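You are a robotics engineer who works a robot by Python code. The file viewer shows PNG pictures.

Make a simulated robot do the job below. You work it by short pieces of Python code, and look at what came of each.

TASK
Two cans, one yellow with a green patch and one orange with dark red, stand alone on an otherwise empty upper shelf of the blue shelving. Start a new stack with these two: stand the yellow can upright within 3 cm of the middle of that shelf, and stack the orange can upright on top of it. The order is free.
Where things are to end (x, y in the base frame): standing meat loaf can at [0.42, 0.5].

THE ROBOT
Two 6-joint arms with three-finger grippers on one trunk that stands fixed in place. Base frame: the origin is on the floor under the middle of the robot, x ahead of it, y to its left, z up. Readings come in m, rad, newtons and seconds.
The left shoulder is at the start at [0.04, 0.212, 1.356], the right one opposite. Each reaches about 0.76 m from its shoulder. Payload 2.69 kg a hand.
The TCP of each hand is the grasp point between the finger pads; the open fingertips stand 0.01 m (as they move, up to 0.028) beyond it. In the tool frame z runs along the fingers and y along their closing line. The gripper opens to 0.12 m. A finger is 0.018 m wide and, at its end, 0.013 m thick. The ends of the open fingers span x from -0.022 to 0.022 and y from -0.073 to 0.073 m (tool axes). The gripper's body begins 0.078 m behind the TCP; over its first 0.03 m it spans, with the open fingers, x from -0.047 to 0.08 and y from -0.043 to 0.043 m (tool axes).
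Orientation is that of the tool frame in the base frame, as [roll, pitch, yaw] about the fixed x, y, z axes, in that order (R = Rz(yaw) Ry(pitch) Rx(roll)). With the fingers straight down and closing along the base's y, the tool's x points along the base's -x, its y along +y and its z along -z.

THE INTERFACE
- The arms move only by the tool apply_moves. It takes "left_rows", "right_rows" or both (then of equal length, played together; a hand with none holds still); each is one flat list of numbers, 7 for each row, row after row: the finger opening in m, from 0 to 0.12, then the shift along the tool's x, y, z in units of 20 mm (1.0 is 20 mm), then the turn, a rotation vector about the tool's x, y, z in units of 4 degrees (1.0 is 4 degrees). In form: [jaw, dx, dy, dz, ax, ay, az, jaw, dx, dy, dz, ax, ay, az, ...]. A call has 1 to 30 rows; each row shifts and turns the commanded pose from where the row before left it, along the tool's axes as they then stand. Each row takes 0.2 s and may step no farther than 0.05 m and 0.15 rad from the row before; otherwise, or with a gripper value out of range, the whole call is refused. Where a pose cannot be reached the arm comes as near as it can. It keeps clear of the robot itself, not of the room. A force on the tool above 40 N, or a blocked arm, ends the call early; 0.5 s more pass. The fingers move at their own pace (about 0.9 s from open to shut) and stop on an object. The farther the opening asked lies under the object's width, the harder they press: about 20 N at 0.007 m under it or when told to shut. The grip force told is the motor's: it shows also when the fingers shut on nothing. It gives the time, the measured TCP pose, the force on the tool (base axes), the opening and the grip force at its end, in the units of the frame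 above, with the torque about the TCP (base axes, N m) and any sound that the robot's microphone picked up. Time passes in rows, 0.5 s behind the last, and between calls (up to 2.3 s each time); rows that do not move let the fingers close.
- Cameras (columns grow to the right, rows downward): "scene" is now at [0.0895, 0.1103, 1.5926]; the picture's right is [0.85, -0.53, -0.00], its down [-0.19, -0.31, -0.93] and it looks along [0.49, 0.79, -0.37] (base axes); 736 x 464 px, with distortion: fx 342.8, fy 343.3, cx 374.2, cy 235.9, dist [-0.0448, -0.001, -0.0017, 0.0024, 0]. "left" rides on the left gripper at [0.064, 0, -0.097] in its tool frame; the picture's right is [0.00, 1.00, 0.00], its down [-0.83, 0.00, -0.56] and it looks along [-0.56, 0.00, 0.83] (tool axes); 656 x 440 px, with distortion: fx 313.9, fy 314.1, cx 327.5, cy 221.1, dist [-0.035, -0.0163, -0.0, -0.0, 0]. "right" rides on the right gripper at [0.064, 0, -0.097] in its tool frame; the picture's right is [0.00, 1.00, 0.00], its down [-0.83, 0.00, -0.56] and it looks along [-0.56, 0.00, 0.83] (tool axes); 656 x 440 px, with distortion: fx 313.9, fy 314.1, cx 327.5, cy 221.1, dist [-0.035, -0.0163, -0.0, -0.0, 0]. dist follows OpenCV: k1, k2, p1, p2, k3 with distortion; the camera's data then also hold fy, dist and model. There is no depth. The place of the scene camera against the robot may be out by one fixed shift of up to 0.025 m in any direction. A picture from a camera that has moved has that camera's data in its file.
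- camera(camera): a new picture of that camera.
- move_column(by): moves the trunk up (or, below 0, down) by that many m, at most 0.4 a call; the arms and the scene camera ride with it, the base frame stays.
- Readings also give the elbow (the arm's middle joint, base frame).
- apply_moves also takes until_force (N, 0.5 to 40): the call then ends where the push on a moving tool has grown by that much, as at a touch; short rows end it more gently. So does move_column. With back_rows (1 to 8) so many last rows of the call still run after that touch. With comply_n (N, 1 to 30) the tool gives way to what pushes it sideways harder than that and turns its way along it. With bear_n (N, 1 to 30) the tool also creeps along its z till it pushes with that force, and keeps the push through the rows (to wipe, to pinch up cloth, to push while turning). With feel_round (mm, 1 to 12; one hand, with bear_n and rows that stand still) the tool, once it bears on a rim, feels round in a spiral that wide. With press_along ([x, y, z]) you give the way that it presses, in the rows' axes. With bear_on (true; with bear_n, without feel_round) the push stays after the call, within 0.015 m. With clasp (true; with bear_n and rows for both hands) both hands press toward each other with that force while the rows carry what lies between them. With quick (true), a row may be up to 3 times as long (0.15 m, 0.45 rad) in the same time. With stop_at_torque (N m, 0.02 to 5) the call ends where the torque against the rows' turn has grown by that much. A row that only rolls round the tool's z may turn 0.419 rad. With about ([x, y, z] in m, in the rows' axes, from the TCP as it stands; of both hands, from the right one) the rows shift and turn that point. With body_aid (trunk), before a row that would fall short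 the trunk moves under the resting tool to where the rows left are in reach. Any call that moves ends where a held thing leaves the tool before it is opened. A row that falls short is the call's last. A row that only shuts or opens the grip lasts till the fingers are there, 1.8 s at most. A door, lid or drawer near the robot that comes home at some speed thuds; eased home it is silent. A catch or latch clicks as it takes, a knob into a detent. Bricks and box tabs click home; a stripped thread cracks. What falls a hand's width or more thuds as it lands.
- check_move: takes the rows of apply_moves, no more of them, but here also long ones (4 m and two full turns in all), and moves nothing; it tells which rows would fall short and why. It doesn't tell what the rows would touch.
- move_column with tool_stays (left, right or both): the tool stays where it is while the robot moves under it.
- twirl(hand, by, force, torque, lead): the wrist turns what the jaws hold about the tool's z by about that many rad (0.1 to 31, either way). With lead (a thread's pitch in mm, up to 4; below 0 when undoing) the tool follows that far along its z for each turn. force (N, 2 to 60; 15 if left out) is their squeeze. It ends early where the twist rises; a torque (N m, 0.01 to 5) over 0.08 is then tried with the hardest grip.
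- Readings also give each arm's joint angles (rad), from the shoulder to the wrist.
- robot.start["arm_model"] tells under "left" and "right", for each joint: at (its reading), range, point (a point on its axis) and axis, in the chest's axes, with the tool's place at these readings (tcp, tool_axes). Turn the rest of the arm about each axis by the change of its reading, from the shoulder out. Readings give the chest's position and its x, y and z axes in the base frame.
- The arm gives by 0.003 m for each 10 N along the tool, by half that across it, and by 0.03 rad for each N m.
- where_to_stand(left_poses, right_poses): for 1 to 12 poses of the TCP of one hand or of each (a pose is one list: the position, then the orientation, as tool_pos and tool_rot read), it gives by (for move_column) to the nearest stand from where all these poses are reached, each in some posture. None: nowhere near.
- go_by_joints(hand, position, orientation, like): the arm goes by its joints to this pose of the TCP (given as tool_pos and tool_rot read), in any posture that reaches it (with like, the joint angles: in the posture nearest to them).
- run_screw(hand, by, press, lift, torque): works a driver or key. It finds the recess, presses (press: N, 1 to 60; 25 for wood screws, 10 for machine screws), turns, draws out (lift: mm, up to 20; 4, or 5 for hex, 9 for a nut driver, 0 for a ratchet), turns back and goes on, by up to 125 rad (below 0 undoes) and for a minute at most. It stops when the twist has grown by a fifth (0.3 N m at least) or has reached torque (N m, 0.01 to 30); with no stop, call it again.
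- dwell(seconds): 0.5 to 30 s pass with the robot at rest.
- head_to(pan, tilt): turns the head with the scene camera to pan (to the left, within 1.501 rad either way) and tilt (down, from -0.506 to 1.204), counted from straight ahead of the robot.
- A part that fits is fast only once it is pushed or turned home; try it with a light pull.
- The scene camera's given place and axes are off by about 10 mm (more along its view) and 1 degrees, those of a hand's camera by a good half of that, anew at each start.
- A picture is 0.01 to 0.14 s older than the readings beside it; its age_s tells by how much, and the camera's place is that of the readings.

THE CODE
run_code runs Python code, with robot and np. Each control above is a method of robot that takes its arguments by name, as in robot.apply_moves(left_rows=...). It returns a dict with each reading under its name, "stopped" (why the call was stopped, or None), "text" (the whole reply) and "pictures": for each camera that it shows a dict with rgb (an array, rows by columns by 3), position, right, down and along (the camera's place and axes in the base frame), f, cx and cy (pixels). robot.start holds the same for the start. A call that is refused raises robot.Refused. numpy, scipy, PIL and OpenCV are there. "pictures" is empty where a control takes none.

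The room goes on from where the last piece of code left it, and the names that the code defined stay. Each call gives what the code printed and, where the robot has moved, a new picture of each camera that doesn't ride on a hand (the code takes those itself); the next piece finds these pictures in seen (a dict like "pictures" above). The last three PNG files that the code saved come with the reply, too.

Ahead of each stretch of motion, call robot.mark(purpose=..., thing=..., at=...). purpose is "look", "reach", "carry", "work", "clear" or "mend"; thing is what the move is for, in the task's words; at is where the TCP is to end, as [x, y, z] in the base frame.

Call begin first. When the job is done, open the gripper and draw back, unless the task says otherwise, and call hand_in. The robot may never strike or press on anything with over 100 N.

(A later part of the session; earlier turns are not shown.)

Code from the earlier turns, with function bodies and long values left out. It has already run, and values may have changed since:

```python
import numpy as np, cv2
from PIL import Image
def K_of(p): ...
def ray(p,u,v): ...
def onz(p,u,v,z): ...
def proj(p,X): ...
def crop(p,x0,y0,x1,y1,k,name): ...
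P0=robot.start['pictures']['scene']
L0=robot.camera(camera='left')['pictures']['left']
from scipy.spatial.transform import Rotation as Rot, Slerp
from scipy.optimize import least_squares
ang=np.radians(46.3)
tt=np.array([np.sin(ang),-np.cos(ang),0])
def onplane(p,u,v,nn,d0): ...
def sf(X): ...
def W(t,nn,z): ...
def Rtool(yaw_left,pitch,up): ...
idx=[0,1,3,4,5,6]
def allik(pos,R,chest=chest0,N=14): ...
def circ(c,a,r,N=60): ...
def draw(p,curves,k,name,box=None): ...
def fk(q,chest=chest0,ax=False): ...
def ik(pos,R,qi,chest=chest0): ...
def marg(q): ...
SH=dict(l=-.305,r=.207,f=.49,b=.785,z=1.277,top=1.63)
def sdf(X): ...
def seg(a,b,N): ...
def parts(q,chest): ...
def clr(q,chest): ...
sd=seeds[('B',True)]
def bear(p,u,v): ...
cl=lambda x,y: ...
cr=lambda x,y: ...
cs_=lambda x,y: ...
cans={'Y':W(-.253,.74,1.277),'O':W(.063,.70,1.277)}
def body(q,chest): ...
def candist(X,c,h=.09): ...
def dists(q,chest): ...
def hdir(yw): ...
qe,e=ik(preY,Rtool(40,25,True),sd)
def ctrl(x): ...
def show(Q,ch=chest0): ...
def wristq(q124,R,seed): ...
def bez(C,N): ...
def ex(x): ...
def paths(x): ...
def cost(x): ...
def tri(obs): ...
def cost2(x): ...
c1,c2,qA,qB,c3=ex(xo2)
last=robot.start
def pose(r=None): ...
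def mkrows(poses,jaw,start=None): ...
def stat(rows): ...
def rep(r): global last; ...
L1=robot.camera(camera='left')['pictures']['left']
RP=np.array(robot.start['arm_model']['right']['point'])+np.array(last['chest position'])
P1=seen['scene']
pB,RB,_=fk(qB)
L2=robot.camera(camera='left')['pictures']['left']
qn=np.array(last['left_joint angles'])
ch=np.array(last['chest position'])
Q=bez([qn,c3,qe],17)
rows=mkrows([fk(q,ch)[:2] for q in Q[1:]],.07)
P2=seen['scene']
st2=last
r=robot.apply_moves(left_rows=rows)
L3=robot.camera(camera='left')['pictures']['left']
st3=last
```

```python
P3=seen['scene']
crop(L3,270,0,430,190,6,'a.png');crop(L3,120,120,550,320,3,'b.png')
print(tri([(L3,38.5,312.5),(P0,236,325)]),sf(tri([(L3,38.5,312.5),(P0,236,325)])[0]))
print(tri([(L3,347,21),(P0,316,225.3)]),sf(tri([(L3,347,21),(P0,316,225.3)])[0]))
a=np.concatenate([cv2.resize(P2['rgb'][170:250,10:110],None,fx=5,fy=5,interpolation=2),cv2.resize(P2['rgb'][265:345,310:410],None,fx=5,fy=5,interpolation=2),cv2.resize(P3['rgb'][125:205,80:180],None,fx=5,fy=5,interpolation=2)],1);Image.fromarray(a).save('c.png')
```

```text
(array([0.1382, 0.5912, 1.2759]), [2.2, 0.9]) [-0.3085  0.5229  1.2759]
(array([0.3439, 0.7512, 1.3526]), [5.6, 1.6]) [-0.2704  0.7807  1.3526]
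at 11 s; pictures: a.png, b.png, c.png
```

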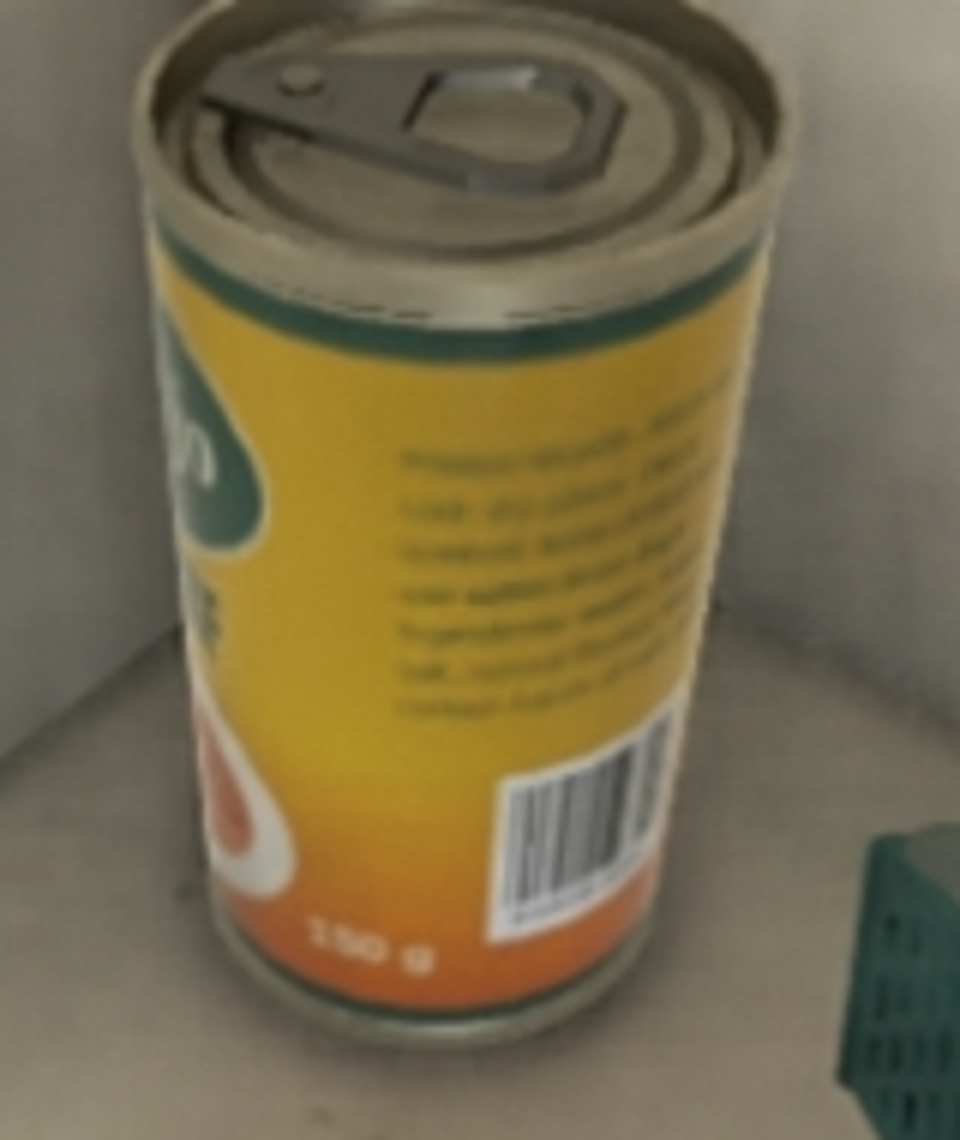

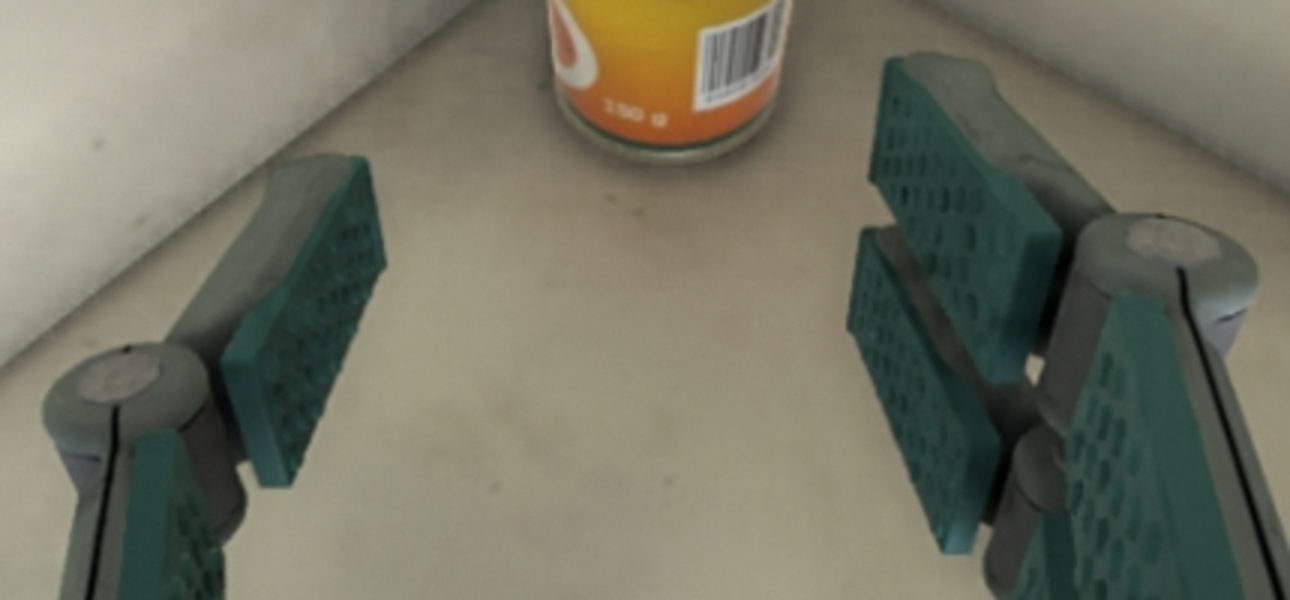

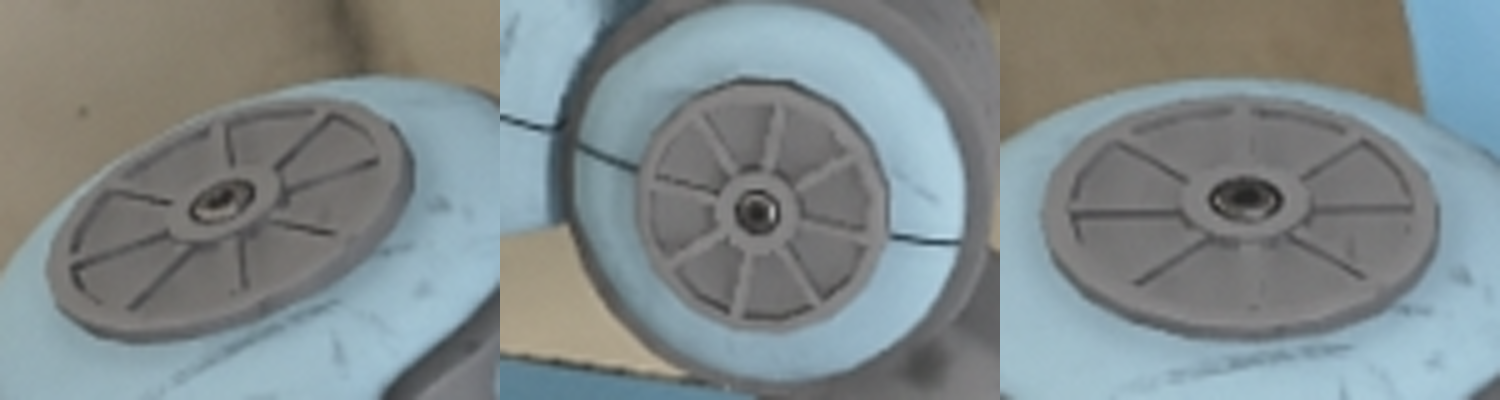

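```python
def C(x0,y0,k): return lambda x,y:(x0+(x+.5)/k-.5,y0+(y+.5)/k-.5)
def corr(p,d):
    M=np.stack([p['right'],p['down'],p['along']],1);M2=M@Rot.from_rotvec(d[3:]).as_matrix();q=dict(p)
    q['position']=p['position']+M@d[:3];q['right'],q['down'],q['along']=M2.T;return q
names=dict(a=0.,zs=1.275,l=-.305,r=.207,bf=.52,b=.785,yt=-.253,yn=.74,ot=.063,on=.70,rad=.027,h=.089,ztip=.024,pl=.04,ec=.045,wc=.035,pt=.23,pn=.49,ph=.009)
keys=list(names)
def unpack(x): return x[:6],x[6:12],dict(zip(keys,x[12:]))
cb=C(120,120,3);ca=C(270,0,6);c2_=C(0,0,2);cy_=C(285,205,10);co_=C(445,228,10);ce=C(215,200,7)
def dcurve(p,X,uvs):
    U=proj(p,X);out=[]
    for uv in uvs:
        A=U[:-1];D=U[1:]-A;s=np.clip(((uv-A)*D).sum(1)/(D*D).sum(1),0,1);E=uv-(A+s[:,None]*D);i=np.argmin((E*E).sum(1))
        out.append((D[i,0]*E[i,1]-D[i,1]*E[i,0])/np.linalg.norm(D[i]))
    return np.array(out)
def dline(p,A,B,uvs):
    m=np.cross(A-p['position'],B-p['position']);m/=np.linalg.norm(m);return np.array([ray(p,*uv)@m*p['f'] for uv in uvs])
ez=np.array([0,0,1.])
def frame(v):
    a=ang+v['a'];nn=np.array([np.cos(a),np.sin(a),0]);t_=np.array([np.sin(a),-np.cos(a),0]);return lambda t,m,z=0:t_*t+nn*m+ez*(v['zs']+z)
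extra=[]
def resid(x,verbose=False):
    ds,dh,v=unpack(x);F=frame(v);S=corr(P0,ds);H=corr(L3,dh);R={}
    R['prior']=np.r_[ds[:3]/[.01,.01,.015],ds[3:]/.015,dh[:3]/.005,dh[3:]/.009,(v['ph']-.009)/.0007]
    p,Rt=pose(st3);zt=v['ztip'];o=.03495;w=v['ph']
    fp=[((w,-o,zt),(367,157)),((-w,-o,zt),(386,265)),((.013+w,o,zt),(885,59)),((.013-w,o,zt),(869,180)),((-.013+w,o,zt),(863,230)),((-.013-w,o,zt),(847,327)),((-w,-o,zt-v['pl']),(291,485)),((.013-w,o,zt-v['pl']),(985,380)),((-.013-w,o,zt-v['pl']),(944,552))]
    R['fing']=np.ravel([proj(H,p+Rt@np.array(a))[0]-cb(*b) for a,b in fp])/1.5
    p,Rt=pose(robot.start);H0=corr(L0,dh);o=.0599;zt=.0095
    fp=[((w,-o,zt),(168,191)),((-w,-o,zt),(180,228)),((.013+w,o,zt),cl(635,615)),((.013-w,o,zt),cl(585,785)),((-.013+w,o,zt),cl(565,857)),((-.013-w,o,zt),(467,249))]
    R['fing0']=np.ravel([proj(H0,p+Rt@np.array(a))[0]-b for a,b in fp])/2.5
    R['Hl']=dline(H,F(v['l'],.5),F(v['l'],.8),[c2_(82,619),c2_(250,481),cb(270,160),cb(470,3),ca(5,757),ca(178,630)])
    R['Hb']=dline(H,F(-.3,v['b']),F(.2,v['b']),[ca(725,608),ca(955,735),cb(1285,190),c2_(1305,492)])/1.5
    R['Hf']=dline(H,F(-.3,v['bf']),F(.2,v['bf']),[c2_(80,630),c2_(243,876)])
    R['Sl']=dline(S,F(v['l'],.5),F(v['l'],.8),[ce(165,865),ce(370,640),ce(500,510)])
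    R['Sb']=dline(S,F(-.3,v['b']),F(.2,v['b']),[ce(880,398),ce(1110,420),(550.5,274)])/1.5
    R['Sr']=dline(S,F(v['r'],.5),F(v['r'],.8),[(550.5,274),C(536,300,5)(345,370)])/1.5
    R['Sf']=dline(S,F(-.3,v['bf']),F(.2,v['bf']),[ce(160,873),ce(850,972),C(536,300,5)(5,333),C(536,300,5)(345,375)])/.7
    cY=lambda z,r=0:circ(F(v['yt'],v['yn'],z),ez,v['rad']+r,90);cO=lambda z:circ(F(v['ot'],v['on'],z),ez,v['rad'],90)
    R['HYt']=dcurve(H,cY(v['h']),np.array([ca(*a) for a in((133,110),(160,35),(205,0),(725,0),(780,55),(798,120),(470,282),(300,247),(650,250))]))
    R['HYb']=dcurve(H,cY(0,-.0005),np.array([ca(*a) for a in((215,925),(270,1000),(350,1038),(440,1050),(540,1033),(610,985),(652,920))]))
    R['SYt']=dcurve(S,cY(v['h']),np.array([cy_(*a) for a in((174,215),(320,157),(462,207))]))/.6
    R['SYb']=dcurve(S,cY(0),np.array([cy_(*a) for a in((205,625),(340,670),(478,605))]))/.6
    R['SOt']=dcurve(S,cO(v['h']),np.array([co_(*a) for a in((211,160),(385,106),(553,195))]))/.6
    R['SOb']=dcurve(S,cO(0),np.array([co_(*a) for a in((167,625),(330,718),(482,665))]))/.8
    caps=[]
    for P,st,j,k,uv in((P2,st2,3,'ec',C(10,170,5)(221,200)),(P2,st2,5,'wc',C(310,265,5)(257,212)),(P3,st3,3,'ec',C(80,125,5)(246,198))):
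        Sx=corr(P,ds);_,_,PP,A=fk(np.array(st['left_joint angles']),np.array(st['chest position']),True);a=A[j]*np.sign(A[j]@(Sx['position']-PP[j]))
        caps+=list(proj(Sx,PP[j]+a*v[k])[0]-uv)
    R['caps']=np.array(caps)/4
    PA,PB=F(v['pt'],v['pn']),F(v['pt'],v['pn'],.1)
    R['post']=np.r_[dline(H0,PA,PB,[cl(500,240),cl(800,360)])/4,dline(corr(L1,dh),PA,PB,[(655,190),(568,312)])/3,dline(S,PA,PB,[cs_(597,475),cs_(432,955),C(536,300,5)(422,815)])/2]
    for f in extra: R.update(f(ds,dh,v,F))
    if verbose:
        for k in R:print(k,np.round(R[k],1))
    return np.concatenate(list(R.values()))
def solve(x0):
    r=least_squares(resid,x0,x_scale=.01,diff_step=None,loss='soft_l1',f_scale=2);sg=np.sqrt(np.diag(np.linalg.inv(r.jac.T@r.jac)))
    resid(r.x,True);ds,dh,v=unpack(r.x);print(ds,dh);print({k:(round(float(a),4),round(float(b),4)) for k,a,b in zip(keys,r.x[12:],sg[12:])});return r.x
X=solve(np.r_[np.zeros(12),list(names.values())]);ds,dh,v=unpack(X);F=frame(v)
print('Y',F(v['yt'],v['yn']),'O',F(v['ot'],v['on']),'mid',F((v['l']+v['r'])/2,(v['bf']+v['b'])/2))
```

```text
prior [ 0.1 -1.4  1.4  0.2  0.7 -0.1 -0.1 -0.2  0.3 -0.2  0.6  1.3 -0.8]
fing [-0.5 -0.3 -0.6 -0.7  1.4 -0.8  1.  -1.3  0.5  0.3  0.8  0.1  1.3  0.2 -1.  -0.  -2.2  1.5]
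fing0 [ 0.   0.3  0.   0.1 -0.1  0.3  0.1 -0.1 -0.2  0.6 -0.2 -0.2]
Hl [ 0.4  0.4 -0.  -0.8 -0.4  0.1]
Hb [-0.8  0.1 -0.4  1. ]
Hf [-0.5  0.1]
Sl [ 0.9 -0.3  0. ]
Sb [ 0.5  0.5 -0.6]
Sr [ 0.4 -0.3]
Sf [ 0.7 -0.3  0.2  0.3]
HYt [-0.8  0.1  0.1  1.  -0.  -0.6  1.1 -0.8 -0.1]
HYb [ 0.5  0.6  0.2  0.1  0.4 -0.3  0.1]
SYt [ 0.  -0.5  0.2]
SYb [ 0.6 -3.4 -0.1]
SOt [ 0.6 -0.3 -0. ]
SOb [-1.  -0.3 -0.1]
caps [-0.3  0.1 -0.  -0.  -0.3  0.2]
post [-0.3  0.1 -0.3 -0.4 -0.4  0.6  0.9]
[ 0.001  -0.0144  0.0207  0.0037  0.01   -0.0013] [-0.0004 -0.0009  0.0013 -0.0018  0.0057  0.0119]
{'a': (-0.0131, 0.0061), 'zs': (1.2979, 0.0015), 'l': (-0.2999, 0.0039), 'r': (0.1914, 0.0062), 'bf': (0.5305, 0.0017), 'b': (0.7936, 0.0028), 'yt': (-0.246, 0.0041), 'yn': (0.7321, 0.0024), 'ot': (0.0496, 0.0049), 'on': (0.7024, 0.0034), 'rad': (0.027, 0.0004), 'h': (0.0884, 0.0008), 'ztip': (0.0232, 0.0009), 'pl': (0.0457, 0.0008), 'ec': (0.0486, 0.004), 'wc': (0.0267, 0.0102), 'pt': (0.2205, 0.0035), 'pn': (0.4978, 0.003), 'ph': (0.0085, 0.0002)}
Y [0.3371 0.6949 1.2979] O [0.5273 0.4666 1.2979] mid [0.4249 0.5106 1.2979]
at 11 s; pictures: none, as the robot has not moved
```

```python
SH.update(z=1.298,l=-.29,f=.495,b=.795,top=1.63)
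Yc=F(v['yt'],v['yn']);cans['Y']=Yc;cans['O']=F(v['ot'],v['on'])
def interp(a,b,N,ease=True):
    s=np.linspace(0,1,N+1)[1:]
    if ease: s=.5*s+.5*(3*s**2-2*s**3)
    sl=Slerp([0,1],Rot.from_matrix([a[1],b[1]]));return [(a[0]+(b[0]-a[0])*u,sl(min(u,1)).as_matrix()) for u in s]
def sim(poses,every=1):
    q=np.array(last['left_joint angles']);ch=np.array(last['chest position'])
    for i,(p,R) in enumerate(poses):
        q,e=ik(p,R,q,ch)
        if i%every==0 or i==len(poses)-1: print(i,sf(p).round(3),q[idx].round(2),round(e,4),round(marg(q),2),dists(q,ch)[0].round(3))
RY=Rtool(44,25,True);gY=Yc+ez*.052-.004*hdir(44)
ps=interp(pose(),(gY-.045*hdir(44)+ez*.003,RY),5)
sim(ps+interp(ps[-1],(gY,RY),3))
rows=mkrows(ps,.066);stat(rows)
robot.mark(purpose='reach',thing='yellow can',at=[float(x) for x in gY])
r=robot.apply_moves(left_rows=rows);rep(r);print(ps[-1][0])
L4=robot.camera(camera='left')['pictures']['left'];st4=last
def model_curves(v):
    F=frame(v);return [(circ(F(v['yt'],v['yn'],z),ez,v['rad']),(255,0,0)) for z in(0,v['h'])]+[(seg(F(v['l'],.62),F(v['l'],v['b']),20),(0,255,0)),(seg(F(v['l'],v['b']),F(-.14,v['b']),20),(0,255,0))]
draw(corr(L4,dh),model_curves(v),2,'a.png');crop(L4,240,20,440,270,4,'b.png')
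```

```text
0 [-0.183  0.657  1.364] [-0.1   2.17  1.95  1.03 -1.68 -1.18] 0.0 0.33 [0.059 0.063 0.034 0.046 0.26 ]
1 [-0.188  0.669  1.361] [-0.13  2.16  1.9   1.02 -1.65 -1.19] 0.0 0.36 [0.057 0.06  0.031 0.038 0.27 ]
2 [-0.194  0.681  1.358] [-0.17  2.16  1.83  1.02 -1.62 -1.2 ] 0.0 0.39 [0.054 0.058 0.028 0.03  0.282]
3 [-0.199  0.692  1.355] [-0.21  2.17  1.77  1.02 -1.58 -1.21] 0.0 0.4 [0.052 0.057 0.025 0.026 0.291]
4 [-0.202  0.7    1.353] [-0.24  2.17  1.73  1.02 -1.56 -1.21] 0.0 0.4 [0.052 0.056 0.022 0.024 0.298]
5 [-0.212  0.71   1.352] [-0.24  2.14  1.68  0.99 -1.53 -1.25] 0.0 0.42 [0.048 0.05  0.013 0.02  0.306]
6 [-0.224  0.723  1.351] [-0.25  2.11  1.62  0.96 -1.5  -1.3 ] 0.0 0.46 [0.045 0.043 0.    0.019 0.318]
7 [-0.234  0.732  1.35 ] [-0.26  2.09  1.57  0.95 -1.47 -1.34] 0.0 0.47 [ 0.043  0.038 -0.009  0.019  0.326]
5 rows; max step 0.01413585987572977 max turn 0.01797563218276346
t: 12.4
left_tool_pos: [0.3372, 0.647, 1.3517]
left_tool_rot: [-3.132, -1.134, 1.567]
left_wrist_force: [0.5, 0.0, 0.3]
left_torque: [0.0, 0.02, 0.04]
left_opening: 0.0658
left_grip_force: 0.1
left_joint angles: [-0.246, 2.168, 0.0, 1.731, 1.016, -1.559, -1.211]
left_elbow: [0.1086, 0.4557, 1.5063]
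left joints allow a turn about the tool's z of: [1.745, -4.189]
trunk travel left (down, up): [-0.483, 0.015]
chest position: [0.0007, -0.0008, 1.3562]
head pan, tilt: [1.012, 0.375]
stopped None tcp shelf [-0.2032  0.7007  1.3517]
[0.3373 0.6459 1.3529]
at 12 s; pictures: scene, a.png, b.png
```

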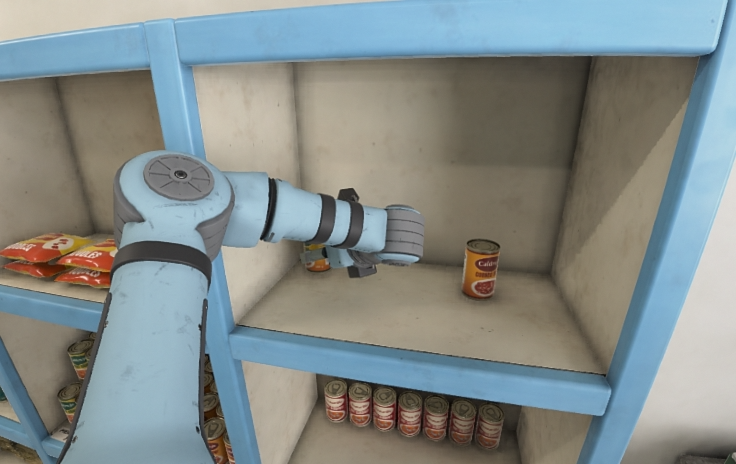

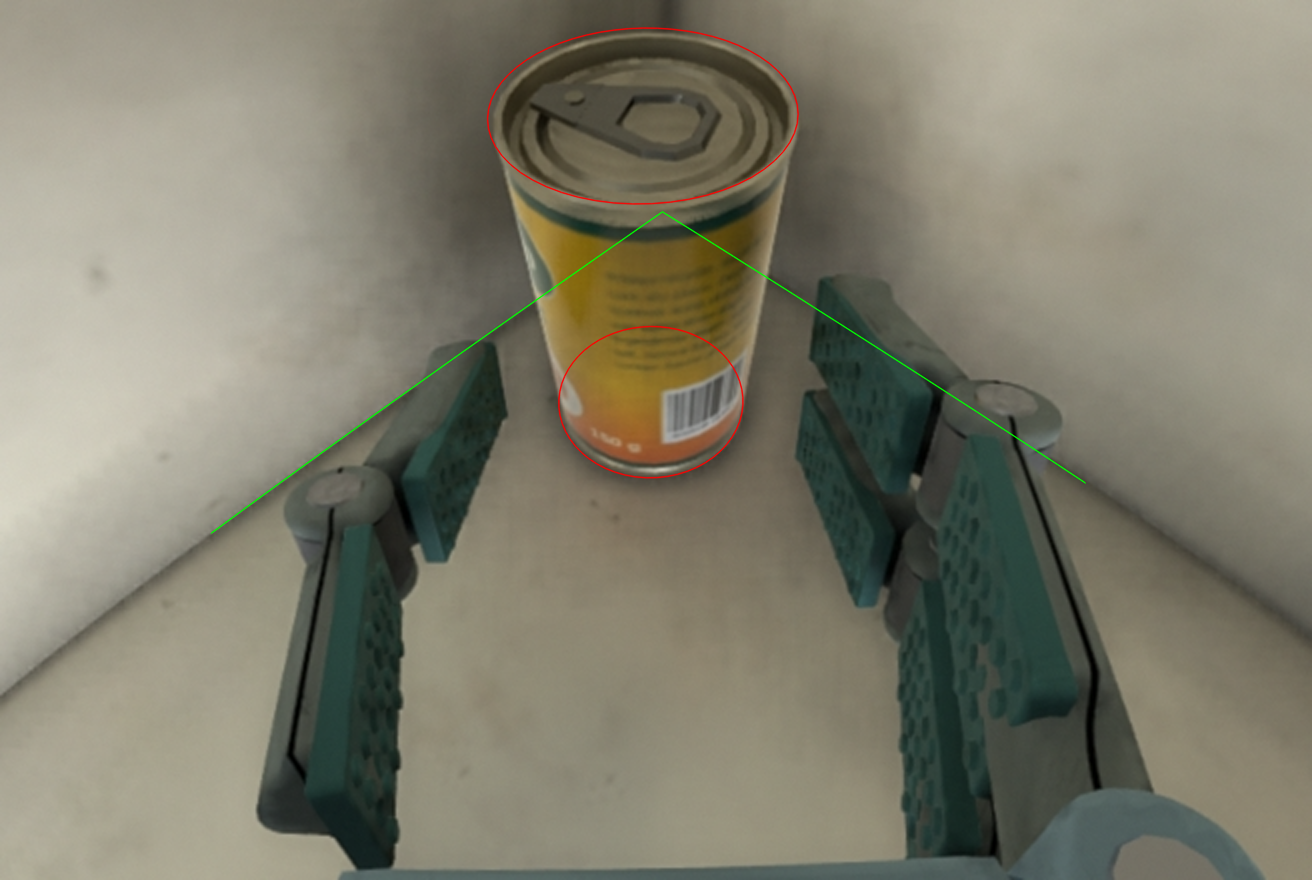

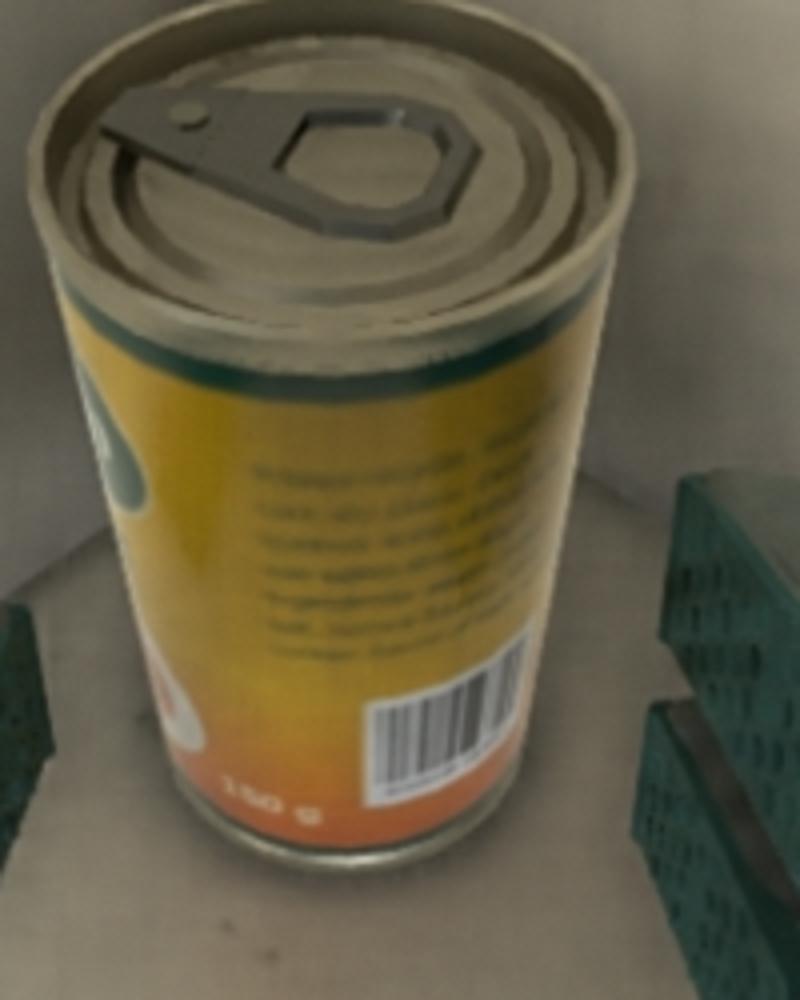

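```python
c4=C(240,20,4)
def ex4(ds,dh,v,F):
    H=corr(L4,dh);cY=lambda z,r=0:circ(F(v['yt'],v['yn'],z),ez,v['rad']+r,90)
    return {'4t':dcurve(H,cY(v['h']),np.array([c4(25,175),c4(637,165),c4(85,60),c4(570,55),c2_(645,30),c4(330,342)]))/1.5,
            '4b':dcurve(H,cY(0,-.0005),np.array([c4(175,780),c4(345,873),c4(520,775)]))/1.5,
            '4l':dline(H,F(v['l'],.5),F(v['l'],.8),[c2_(3,695),c2_(200,545),c4(105,530)])/1.5}
extra.append(ex4);X=solve(X);ds,dh,v=unpack(X);F=frame(v);Yc=F(v['yt'],v['yn']);print(Yc)
gY=Yc+ez*.052-.004*hdir(44);t2=F(1,0)-F(0,0);n2=F(0,1)-F(0,0)
for a in((.009,-.046,.024),(0,-.056,-.028),(.022,.046,.024),(.022,.056,-.028)):
    Z=gY+RY@np.array(a);print(a,round(Z@t2-v['l'],4),round(v['b']-Z@n2,4))
```

```text
prior [-0.1 -1.3  1.5  0.3  0.9  0.1 -0.1 -0.3  0.3 -0.9  0.9  1.6 -0.8]
fing [-0.7 -0.1 -0.7 -0.6  1.4 -0.9  1.  -1.4  0.5  0.2  0.8 -0.1  1.7  0.5 -1.  -0.  -2.2  1.2]
fing0 [-0.1  0.6 -0.   0.4 -0.   0.3  0.1 -0.2 -0.2  0.5 -0.2 -0.4]
Hl [ 0.1  0.2 -0.1 -0.8 -0.4  0.2]
Hb [-0.5  0.3 -0.6  0.6]
Hf [-0.4  0.1]
Sl [ 1.  -0.3 -0. ]
Sb [ 0.5  0.6 -0.5]
Sr [ 0.3 -0.2]
Sf [ 0.7 -0.3  0.1  0.2]
HYt [-0.2  0.6  0.4  1.   0.  -0.7  0.5 -1.2 -0.7]
HYb [ 0.9  0.8  0.3  0.1  0.4 -0.2  0.2]
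SYt [ 0.2 -0.5  0.4]
SYb [ 0.9 -3.4 -0. ]
SOt [ 0.7 -0.3  0.1]
SOb [-0.9 -0.5 -0.1]
caps [-0.3  0.2  0.1  0.  -0.4  0.2]
post [-0.2 -0.  -0.4 -0.6 -0.2  0.7  0.8]
4t [-1.   0.  -0.9 -1.3  0.1  0.8]
4b [-0.  -0.3  1.3]
4l [-0.2  0.4  0.3]
[-0.0006 -0.0128  0.0218  0.005   0.0131  0.0013] [-0.0006 -0.0017  0.0014 -0.0079  0.0078  0.0148]
{'a': (-0.019, 0.0054), 'zs': (1.2978, 0.0013), 'l': (-0.3031, 0.0036), 'r': (0.1863, 0.0056), 'bf': (0.5289, 0.0015), 'b': (0.7918, 0.0022), 'yt': (-0.2495, 0.0038), 'yn': (0.7303, 0.0017), 'ot': (0.0453, 0.0043), 'on': (0.6997, 0.0031), 'rad': (0.0267, 0.0003), 'h': (0.0882, 0.0007), 'ztip': (0.0232, 0.0008), 'pl': (0.0454, 0.0007), 'ec': (0.0472, 0.004), 'wc': (0.0306, 0.01), 'pt': (0.2179, 0.0033), 'pn': (0.5, 0.0028), 'ph': (0.0085, 0.0002)}
[0.3374 0.694  1.2978]
(0.009, -0.046, 0.024) 0.0059 0.0789
(0, -0.056, -0.028) 0.0349 0.1219
(0.022, 0.046, 0.024) 0.067 0.0098
(0.022, 0.056, -0.028) 0.1074 0.036
at 12 s; pictures: none, as the robot has not moved
```

```python
ps=interp(pose(),(gY,RY),6)
rows=mkrows(ps+[ps[-1]]*2,[.066]*7+[.044]);stat(rows)
r=robot.apply_moves(left_rows=rows);rep(r);print(gY)
L5=robot.camera(camera='left')['pictures']['left'];st5=last
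draw(corr(L5,dh),model_curves(v),2,'a.png')
```

```text
8 rows; max step 0.008774480512648125 max turn 0.0008344862946290119
t: 15.0
left_tool_pos: [0.3367, 0.6884, 1.3486]
left_tool_rot: [3.126, -1.133, 1.591]
left_wrist_force: [-0.4, 1.3, 0.2]
left_mean force: [-0.37, 0.14, 0.05]
left_torque: [0.01, -0.05, 0.01]
left_opening: 0.052
left_grip_force: 19.6
left_joint angles: [-0.253, 2.089, 0.0, 1.58, 0.944, -1.473, -1.325]
left_elbow: [0.1023, 0.4681, 1.4878]
left joints allow a turn about the tool's z of: [1.571, -4.189]
trunk travel left (down, up): [-0.483, 0.015]
chest position: [0.0003, -0.0006, 1.3563]
head pan, tilt: [1.012, 0.375]
stopped None tcp shelf [-0.2322  0.7303  1.3486]
[0.3374 0.69   1.3498]
at 15 s; pictures: scene, a.png
```

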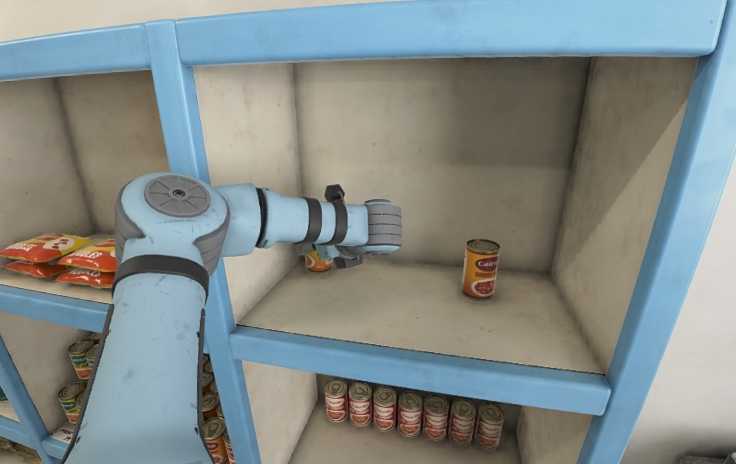

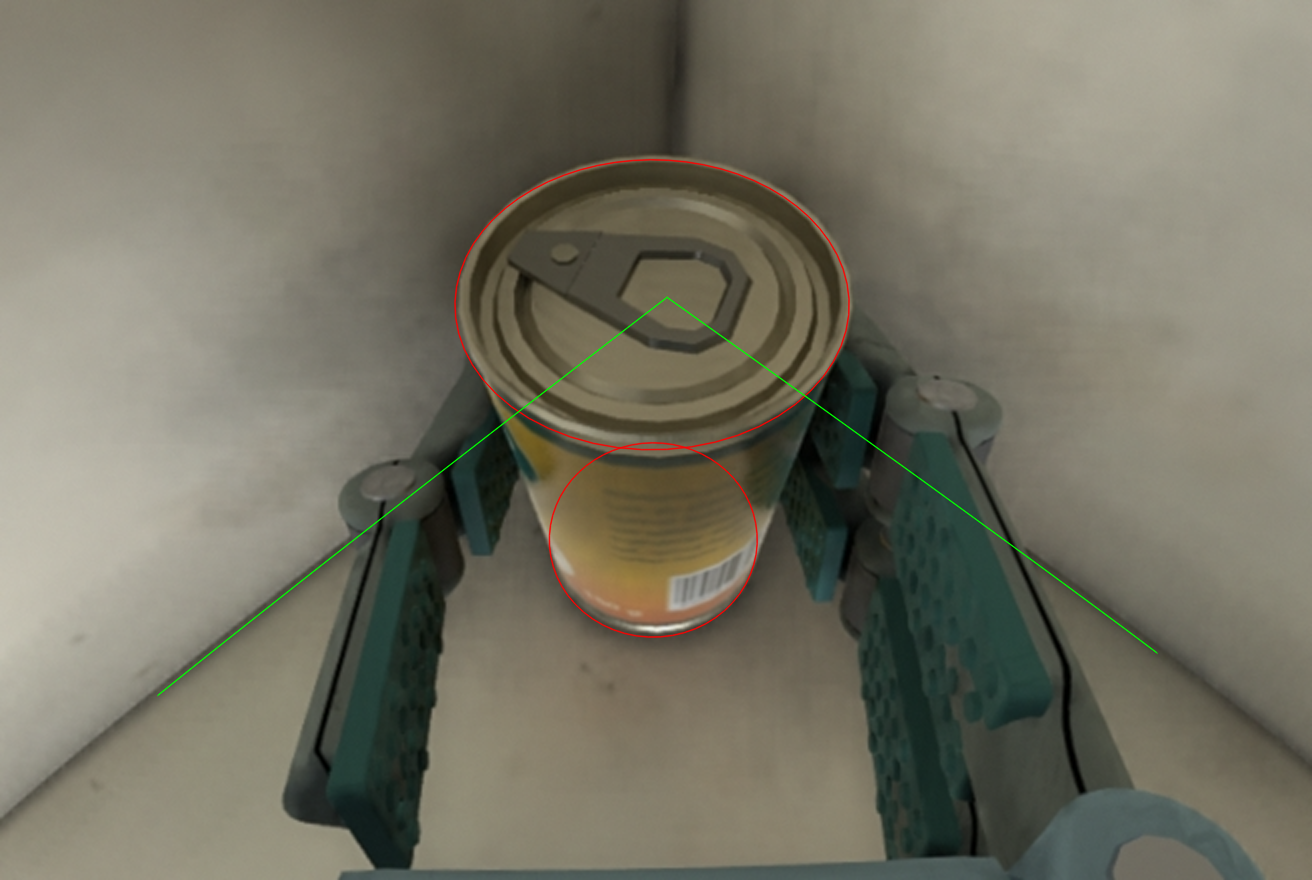

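```python
p5,R5=pose();offY=R5.T@(Yc-p5);print(offY,Yc-p5)
Tg=np.array([.418,.506,v['zs']]);Oc=F(v['ot'],v['on']);print(sf(Tg),sf(Oc))
cans['Y']=Tg;cans['O']=Oc
ch=np.array(last['chest position'])
for nm,c,backs,yws,pits in(('T',Tg,(.005,.065),(-15,-8,0,8),(25,)),('O',Oc,(.005,.06),(-25,-20,-16,-12),(14,20))):
  for pit in pits:
    for yw in yws:
      for b in backs:
        q,e=ik(c+ez*.051-b*hdir(yw),Rtool(yw,pit,True),sd,ch);print(nm,pit,yw,b,q[idx].round(2),round(e,4),round(marg(q),2),dists(q,ch)[0].round(3), round(abs(np.cross(hdir(yw),Tg-Oc)[2])-.027,3))
```

```text
[-0.0436  0.0004  0.0266] [ 0.0007  0.0056 -0.0508]
[-0.0474  0.6546  1.2978] [0.0586 0.6987 1.2978]
T 25 -15 0.005 [ 0.28  1.74  2.23  0.88 -1.25 -1.91] 0.0416 0.29 [ 0.045  0.039  0.01  -0.02   0.226] 0.064
T 25 -15 0.065 [ 0.39  1.77  2.48  1.01 -1.43 -1.81] 0.0688 0.04 [0.051 0.055 0.001 0.014 0.162] 0.064
T 25 -8 0.005 [ 0.32  1.65  2.23  0.74 -1.46 -1.85] 0.0 0.28 [0.04  0.034 0.019 0.019 0.227] 0.072
T 25 -8 0.065 [ 0.59  1.37  2.48  0.77 -1.91 -1.97] 0.0185 0.03 [0.019 0.028 0.013 0.022 0.164] 0.072
T 25 0 0.005 [-0.02  2.12  2.22  0.81 -1.27 -1.34] 0.0 0.3 [0.062 0.067 0.019 0.019 0.223] 0.079
T 25 0 0.065 [ 0.07  2.18  2.46  0.87 -1.4  -1.2 ] 0.0 0.06 [0.076 0.088 0.019 0.032 0.163] 0.079
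T 25 8 0.005 [-0.17  2.35  2.17  0.92 -1.24 -1.09] 0.0 0.21 [0.084 0.087 0.019 0.019 0.215] 0.084
T 25 8 0.065 [-0.12  2.53  2.39  1.   -1.27 -0.88] 0.0 0.04 [0.106 0.102 0.019 0.032 0.163] 0.084
O 14 -25 0.005 [-0.3   2.2   2.02  0.26 -0.78 -1.05] 0.0 0.36 [0.054 0.062 0.021 0.004 0.259] 0.05
O 14 -25 0.06 [-0.02  1.88  2.26  0.39 -1.01 -1.47] 0.0 0.25 [ 0.045  0.043  0.021 -0.011  0.224] 0.05
O 14 -20 0.005 [-0.36  2.32  2.03  0.31 -0.87 -0.94] 0.0 0.25 [0.074 0.062 0.021 0.006 0.251] 0.057
O 14 -20 0.06 [-0.18  2.16  2.28  0.36 -1.07 -1.11] 0.0 0.23 [ 0.054  0.067  0.021 -0.002  0.214] 0.057
O 14 -16 0.005 [-0.4   2.41  2.03  0.37 -0.93 -0.86] 0.0 0.16 [0.086 0.062 0.021 0.006 0.245] 0.063
O 14 -16 0.06 [-0.27  2.33  2.28  0.4  -1.12 -0.92] 0.0 0.23 [0.079 0.078 0.021 0.006 0.209] 0.063
O 14 -12 0.005 [-0.44  2.49  2.02  0.45 -0.97 -0.8 ] 0.0 0.07 [0.083 0.063 0.021 0.007 0.24 ] 0.067
O 14 -12 0.06 [-0.34  2.49  2.26  0.47 -1.14 -0.78] 0.0 0.08 [0.089 0.08  0.021 0.008 0.2  ] 0.067
O 20 -25 0.005 [-0.27  2.25  1.97  0.48 -0.67 -1.2 ] 0.0 0.32 [0.063 0.078 0.02  0.004 0.26 ] 0.05
O 20 -25 0.06 [-0.01  2.    2.22  0.58 -0.93 -1.5 ] 0.0 0.3 [ 0.051  0.052  0.02  -0.013  0.23 ] 0.05
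O 20 -20 0.005 [-0.32  2.35  1.98  0.51 -0.75 -1.07] 0.0 0.21 [0.081 0.084 0.02  0.006 0.252] 0.057
O 20 -20 0.06 [-0.14  2.22  2.23  0.55 -0.96 -1.2 ] 0.0 0.28 [ 0.064  0.078  0.02  -0.003  0.219] 0.057
O 20 -16 0.005 [-0.36  2.43  1.97  0.56 -0.8  -1.  ] 0.0 0.13 [0.087 0.079 0.02  0.006 0.246] 0.063
O 20 -16 0.06 [-0.22  2.37  2.23  0.57 -0.98 -1.02] 0.0 0.2 [0.085 0.092 0.02  0.004 0.209] 0.063
O 20 -12 0.005 [-0.4   2.51  1.97  0.62 -0.84 -0.93] 0.0 0.05 [0.085 0.075 0.02  0.007 0.241] 0.067
O 20 -12 0.06 [-0.28  2.5   2.21  0.63 -1.   -0.89] 0.0 0.06 [0.091 0.087 0.02  0.007 0.201] 0.067
at 15 s; pictures: none, as the robot has not moved
```

```python
Tg=np.array([.416,.508,v['zs']]);cans={'O':Oc}
Rz=lambda d:Rot.from_euler('z',d,degrees=True).as_matrix()
RT=Rz(3-44)@R5;pT=Tg-RT@offY
N=16;s=np.linspace(0,1,N+1)[1:];s=.4*s+.6*(3*s**2-2*s**3)
def bz(Cs,u):
    from math import comb
    k=len(Cs)-1;return sum(comb(k,i)*u**i*(1-u)**(k-i)*Cs[i] for i in range(k+1))
Cs=[p5,p5+ez*.03-.02*hdir(44),pT+ez*.035-.04*tt,pT+ez*.008]
dd=(pT-p5)*[1,1,0]
ps=[(bz(Cs,u),Rz(-41*np.clip((bz(Cs,u)-p5)@dd/(dd@dd),0,1))@R5) for u in s]
sim(ps);rows=mkrows(ps,.044);stat(rows);print(robot.check_move(left_rows=rows)['text'])
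p4,R4=pose(st4);H=corr(L4,dh)
print(R4.T@(onplane(H,*c2_(284,510),R4[:,0],p4@R4[:,0]+.008)-p4),R4.T@(onplane(H,*c2_(1062,420),R4[:,0],p4@R4[:,0]+.021)-p4))
```

```text
0 [-0.231  0.729  1.351] [-0.24  2.08  1.59  0.94 -1.48 -1.33] 0.0 0.48 [ 0.044  0.038 -0.006  0.125  0.322]
1 [-0.227  0.726  1.355] [-0.21  2.08  1.61  0.93 -1.49 -1.34] 0.0 0.48 [ 0.045  0.039 -0.003  0.128  0.319]
2 [-0.221  0.722  1.359] [-0.18  2.08  1.65  0.93 -1.5  -1.36] 0.0 0.49 [0.046 0.039 0.003 0.13  0.313]
3 [-0.213  0.717  1.363] [-0.14  2.07  1.7   0.92 -1.51 -1.37] 0.0 0.49 [0.048 0.04  0.011 0.133 0.306]
4 [-0.201  0.71   1.367] [-0.1   2.07  1.76  0.91 -1.52 -1.38] 0.0 0.48 [0.05  0.041 0.022 0.134 0.296]
5 [-0.187  0.702  1.37 ] [-0.06  2.07  1.82  0.9  -1.53 -1.39] 0.0 0.48 [0.053 0.044 0.034 0.134 0.285]
6 [-0.17   0.693  1.373] [-0.02  2.07  1.89  0.9  -1.52 -1.39] 0.0 0.48 [0.055 0.048 0.042 0.124 0.274]
7 [-0.151  0.684  1.374] [ 0.    2.08  1.96  0.91 -1.51 -1.39] 0.0 0.49 [0.058 0.053 0.044 0.109 0.262]
8 [-0.132  0.675  1.374] [ 0.02  2.09  2.03  0.91 -1.48 -1.38] 0.0 0.47 [0.061 0.058 0.044 0.096 0.251]
9 [-0.114  0.668  1.373] [ 0.03  2.11  2.08  0.92 -1.44 -1.37] 0.0 0.44 [0.063 0.063 0.043 0.086 0.241]
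10 [-0.097  0.661  1.371] [ 0.02  2.13  2.12  0.92 -1.4  -1.35] 0.0 0.39 [0.066 0.067 0.041 0.069 0.233]
11 [-0.082  0.656  1.369] [ 0.02  2.15  2.15  0.91 -1.36 -1.34] 0.0 0.36 [0.068 0.071 0.039 0.055 0.227]
12 [-0.07   0.652  1.366] [ 0.    2.17  2.17  0.9  -1.32 -1.32] 0.0 0.34 [0.069 0.074 0.035 0.043 0.223]
13 [-0.061  0.65   1.362] [-0.01  2.18  2.19  0.89 -1.3  -1.3 ] 0.0 0.33 [0.07  0.076 0.032 0.034 0.22 ]
14 [-0.055  0.649  1.359] [-0.03  2.19  2.19  0.88 -1.27 -1.28] 0.0 0.32 [0.07  0.078 0.029 0.028 0.219]
15 [-0.051  0.649  1.357] [-0.04  2.2   2.2   0.87 -1.26 -1.27] 0.0 0.32 [0.071 0.078 0.026 0.024 0.219]
16 rows; max step 0.020866440504786195 max turn 0.07505930133850641
every row is in reach
[ 0.008  -0.0506 -0.0272] [ 0.021   0.0533 -0.0277]
at 15 s; pictures: scene
```

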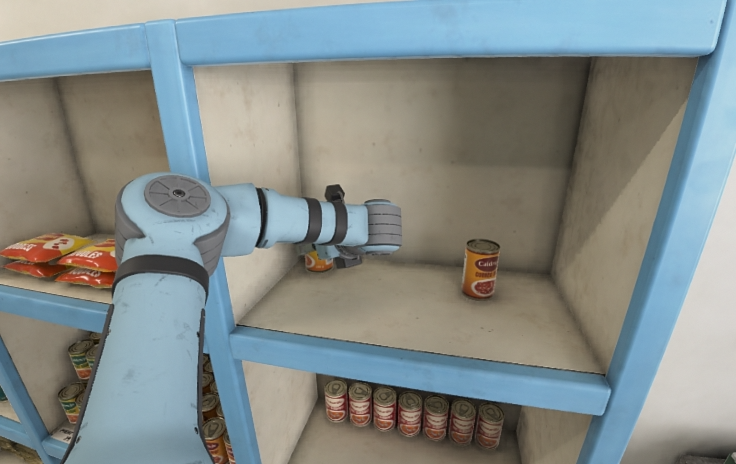

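```python
robot.mark(purpose='carry',thing='yellow can',at=[float(x) for x in pT])
r=robot.apply_moves(left_rows=rows);rep(r);print(ps[-1][0])
L6=robot.camera(camera='left')['pictures']['left'];st6=last
p6,R6=pose();upY=R5.T@ez;print('can axis',R6@upY,'bottom',p6+R6@offY)
draw(corr(L6,dh),[(circ(p6+R6@(offY+upY*z),R6@upY,v['rad']),(255,0,0)) for z in(0,v['h'])]+[(circ(Oc+ez*z,ez,v['rad']),(0,255,0)) for z in(0,v['h'])],2,'a.png')
```

```text
t: 19.2
left_tool_pos: [0.4131, 0.504, 1.3551]
left_tool_rot: [3.135, -1.134, 0.868]
left_wrist_force: [-0.1, -0.2, -2.2]
left_torque: [0.0, 0.02, 0.01]
left_opening: 0.052
left_grip_force: 19.7
left_joint angles: [-0.052, 2.22, 0.0, 2.201, 0.871, -1.255, -1.253]
left_elbow: [0.0754, 0.4427, 1.5297]
left joints allow a turn about the tool's z of: [1.745, -4.189]
trunk travel left (down, up): [-0.483, 0.015]
chest position: [0.0002, -0.0, 1.3551]
head pan, tilt: [1.012, 0.375]
stopped None tcp shelf [-0.0495  0.6498  1.3551]
[0.4118 0.5042 1.3566]
can axis [ 0.0023 -0.0032  1.    ] bottom [0.4172 0.508  1.3043]
at 19 s; pictures: scene, a.png
```

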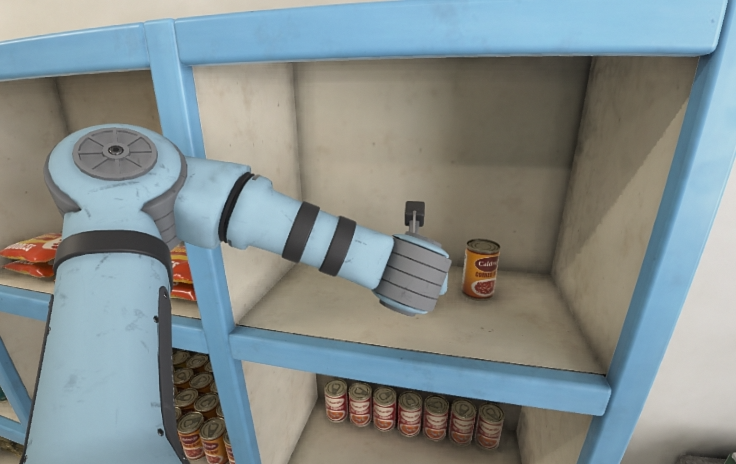

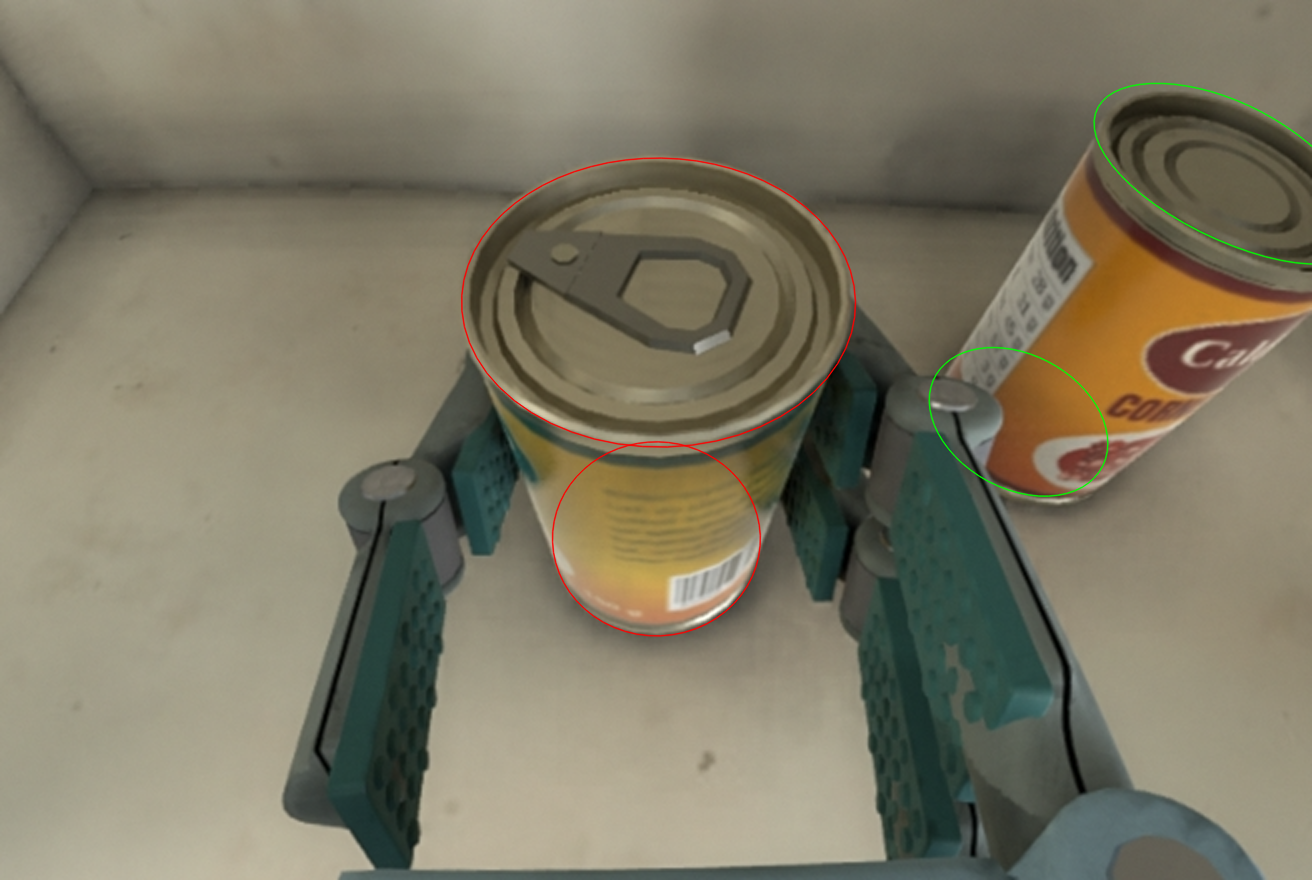

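```python
p,R=pose();ps=[(p-ez*d,R) for d in(.003,.005,.006,.007,.008,.009)]
r=robot.apply_moves(left_rows=mkrows(ps,.044),until_force=3.5);rep(r)
L7=robot.camera(camera='left')['pictures']['left'];st7=last
p7,R7=pose();print('can axis',R7@upY,'bottom',p7+R7@offY)
draw(corr(L7,dh),[(circ(p7+R7@(offY+upY*z),R7@upY,v['rad']),(255,0,0)) for z in(0,v['h'])],2,'a.png');crop(L6,456,30,656,270,4,'b.png')
```

```text
t: 21.1
left_tool_pos: [0.4118, 0.5045, 1.3486]
left_tool_rot: [3.132, -1.134, 0.869]
left_wrist_force: [-0.3, 1.1, 0.7]
left_torque: [-0.06, -0.01, -0.01]
left_opening: 0.043
left_grip_force: 3.0
left_joint angles: [-0.061, 2.192, 0.0, 2.211, 0.843, -1.271, -1.248]
left_elbow: [0.0783, 0.4508, 1.5245]
left joints allow a turn about the tool's z of: [1.745, -4.189]
trunk travel left (down, up): [-0.483, 0.015]
chest position: [-0.0003, -0.0001, 1.3551]
head pan, tilt: [1.012, 0.375]
stopped in row 6 (left hand): the held thing left the tool; the commanded pose is now the measured one
stopped stopped in row 6 (left hand): the held thing left the tool; the commanded pose is now the measured one tcp shelf [-0.0508  0.6492  1.3486]
can axis [ 0.0013 -0.0024  1.    ] bottom [0.416  0.5084 1.2978]
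at 21 s; pictures: scene, a.png, b.png
```

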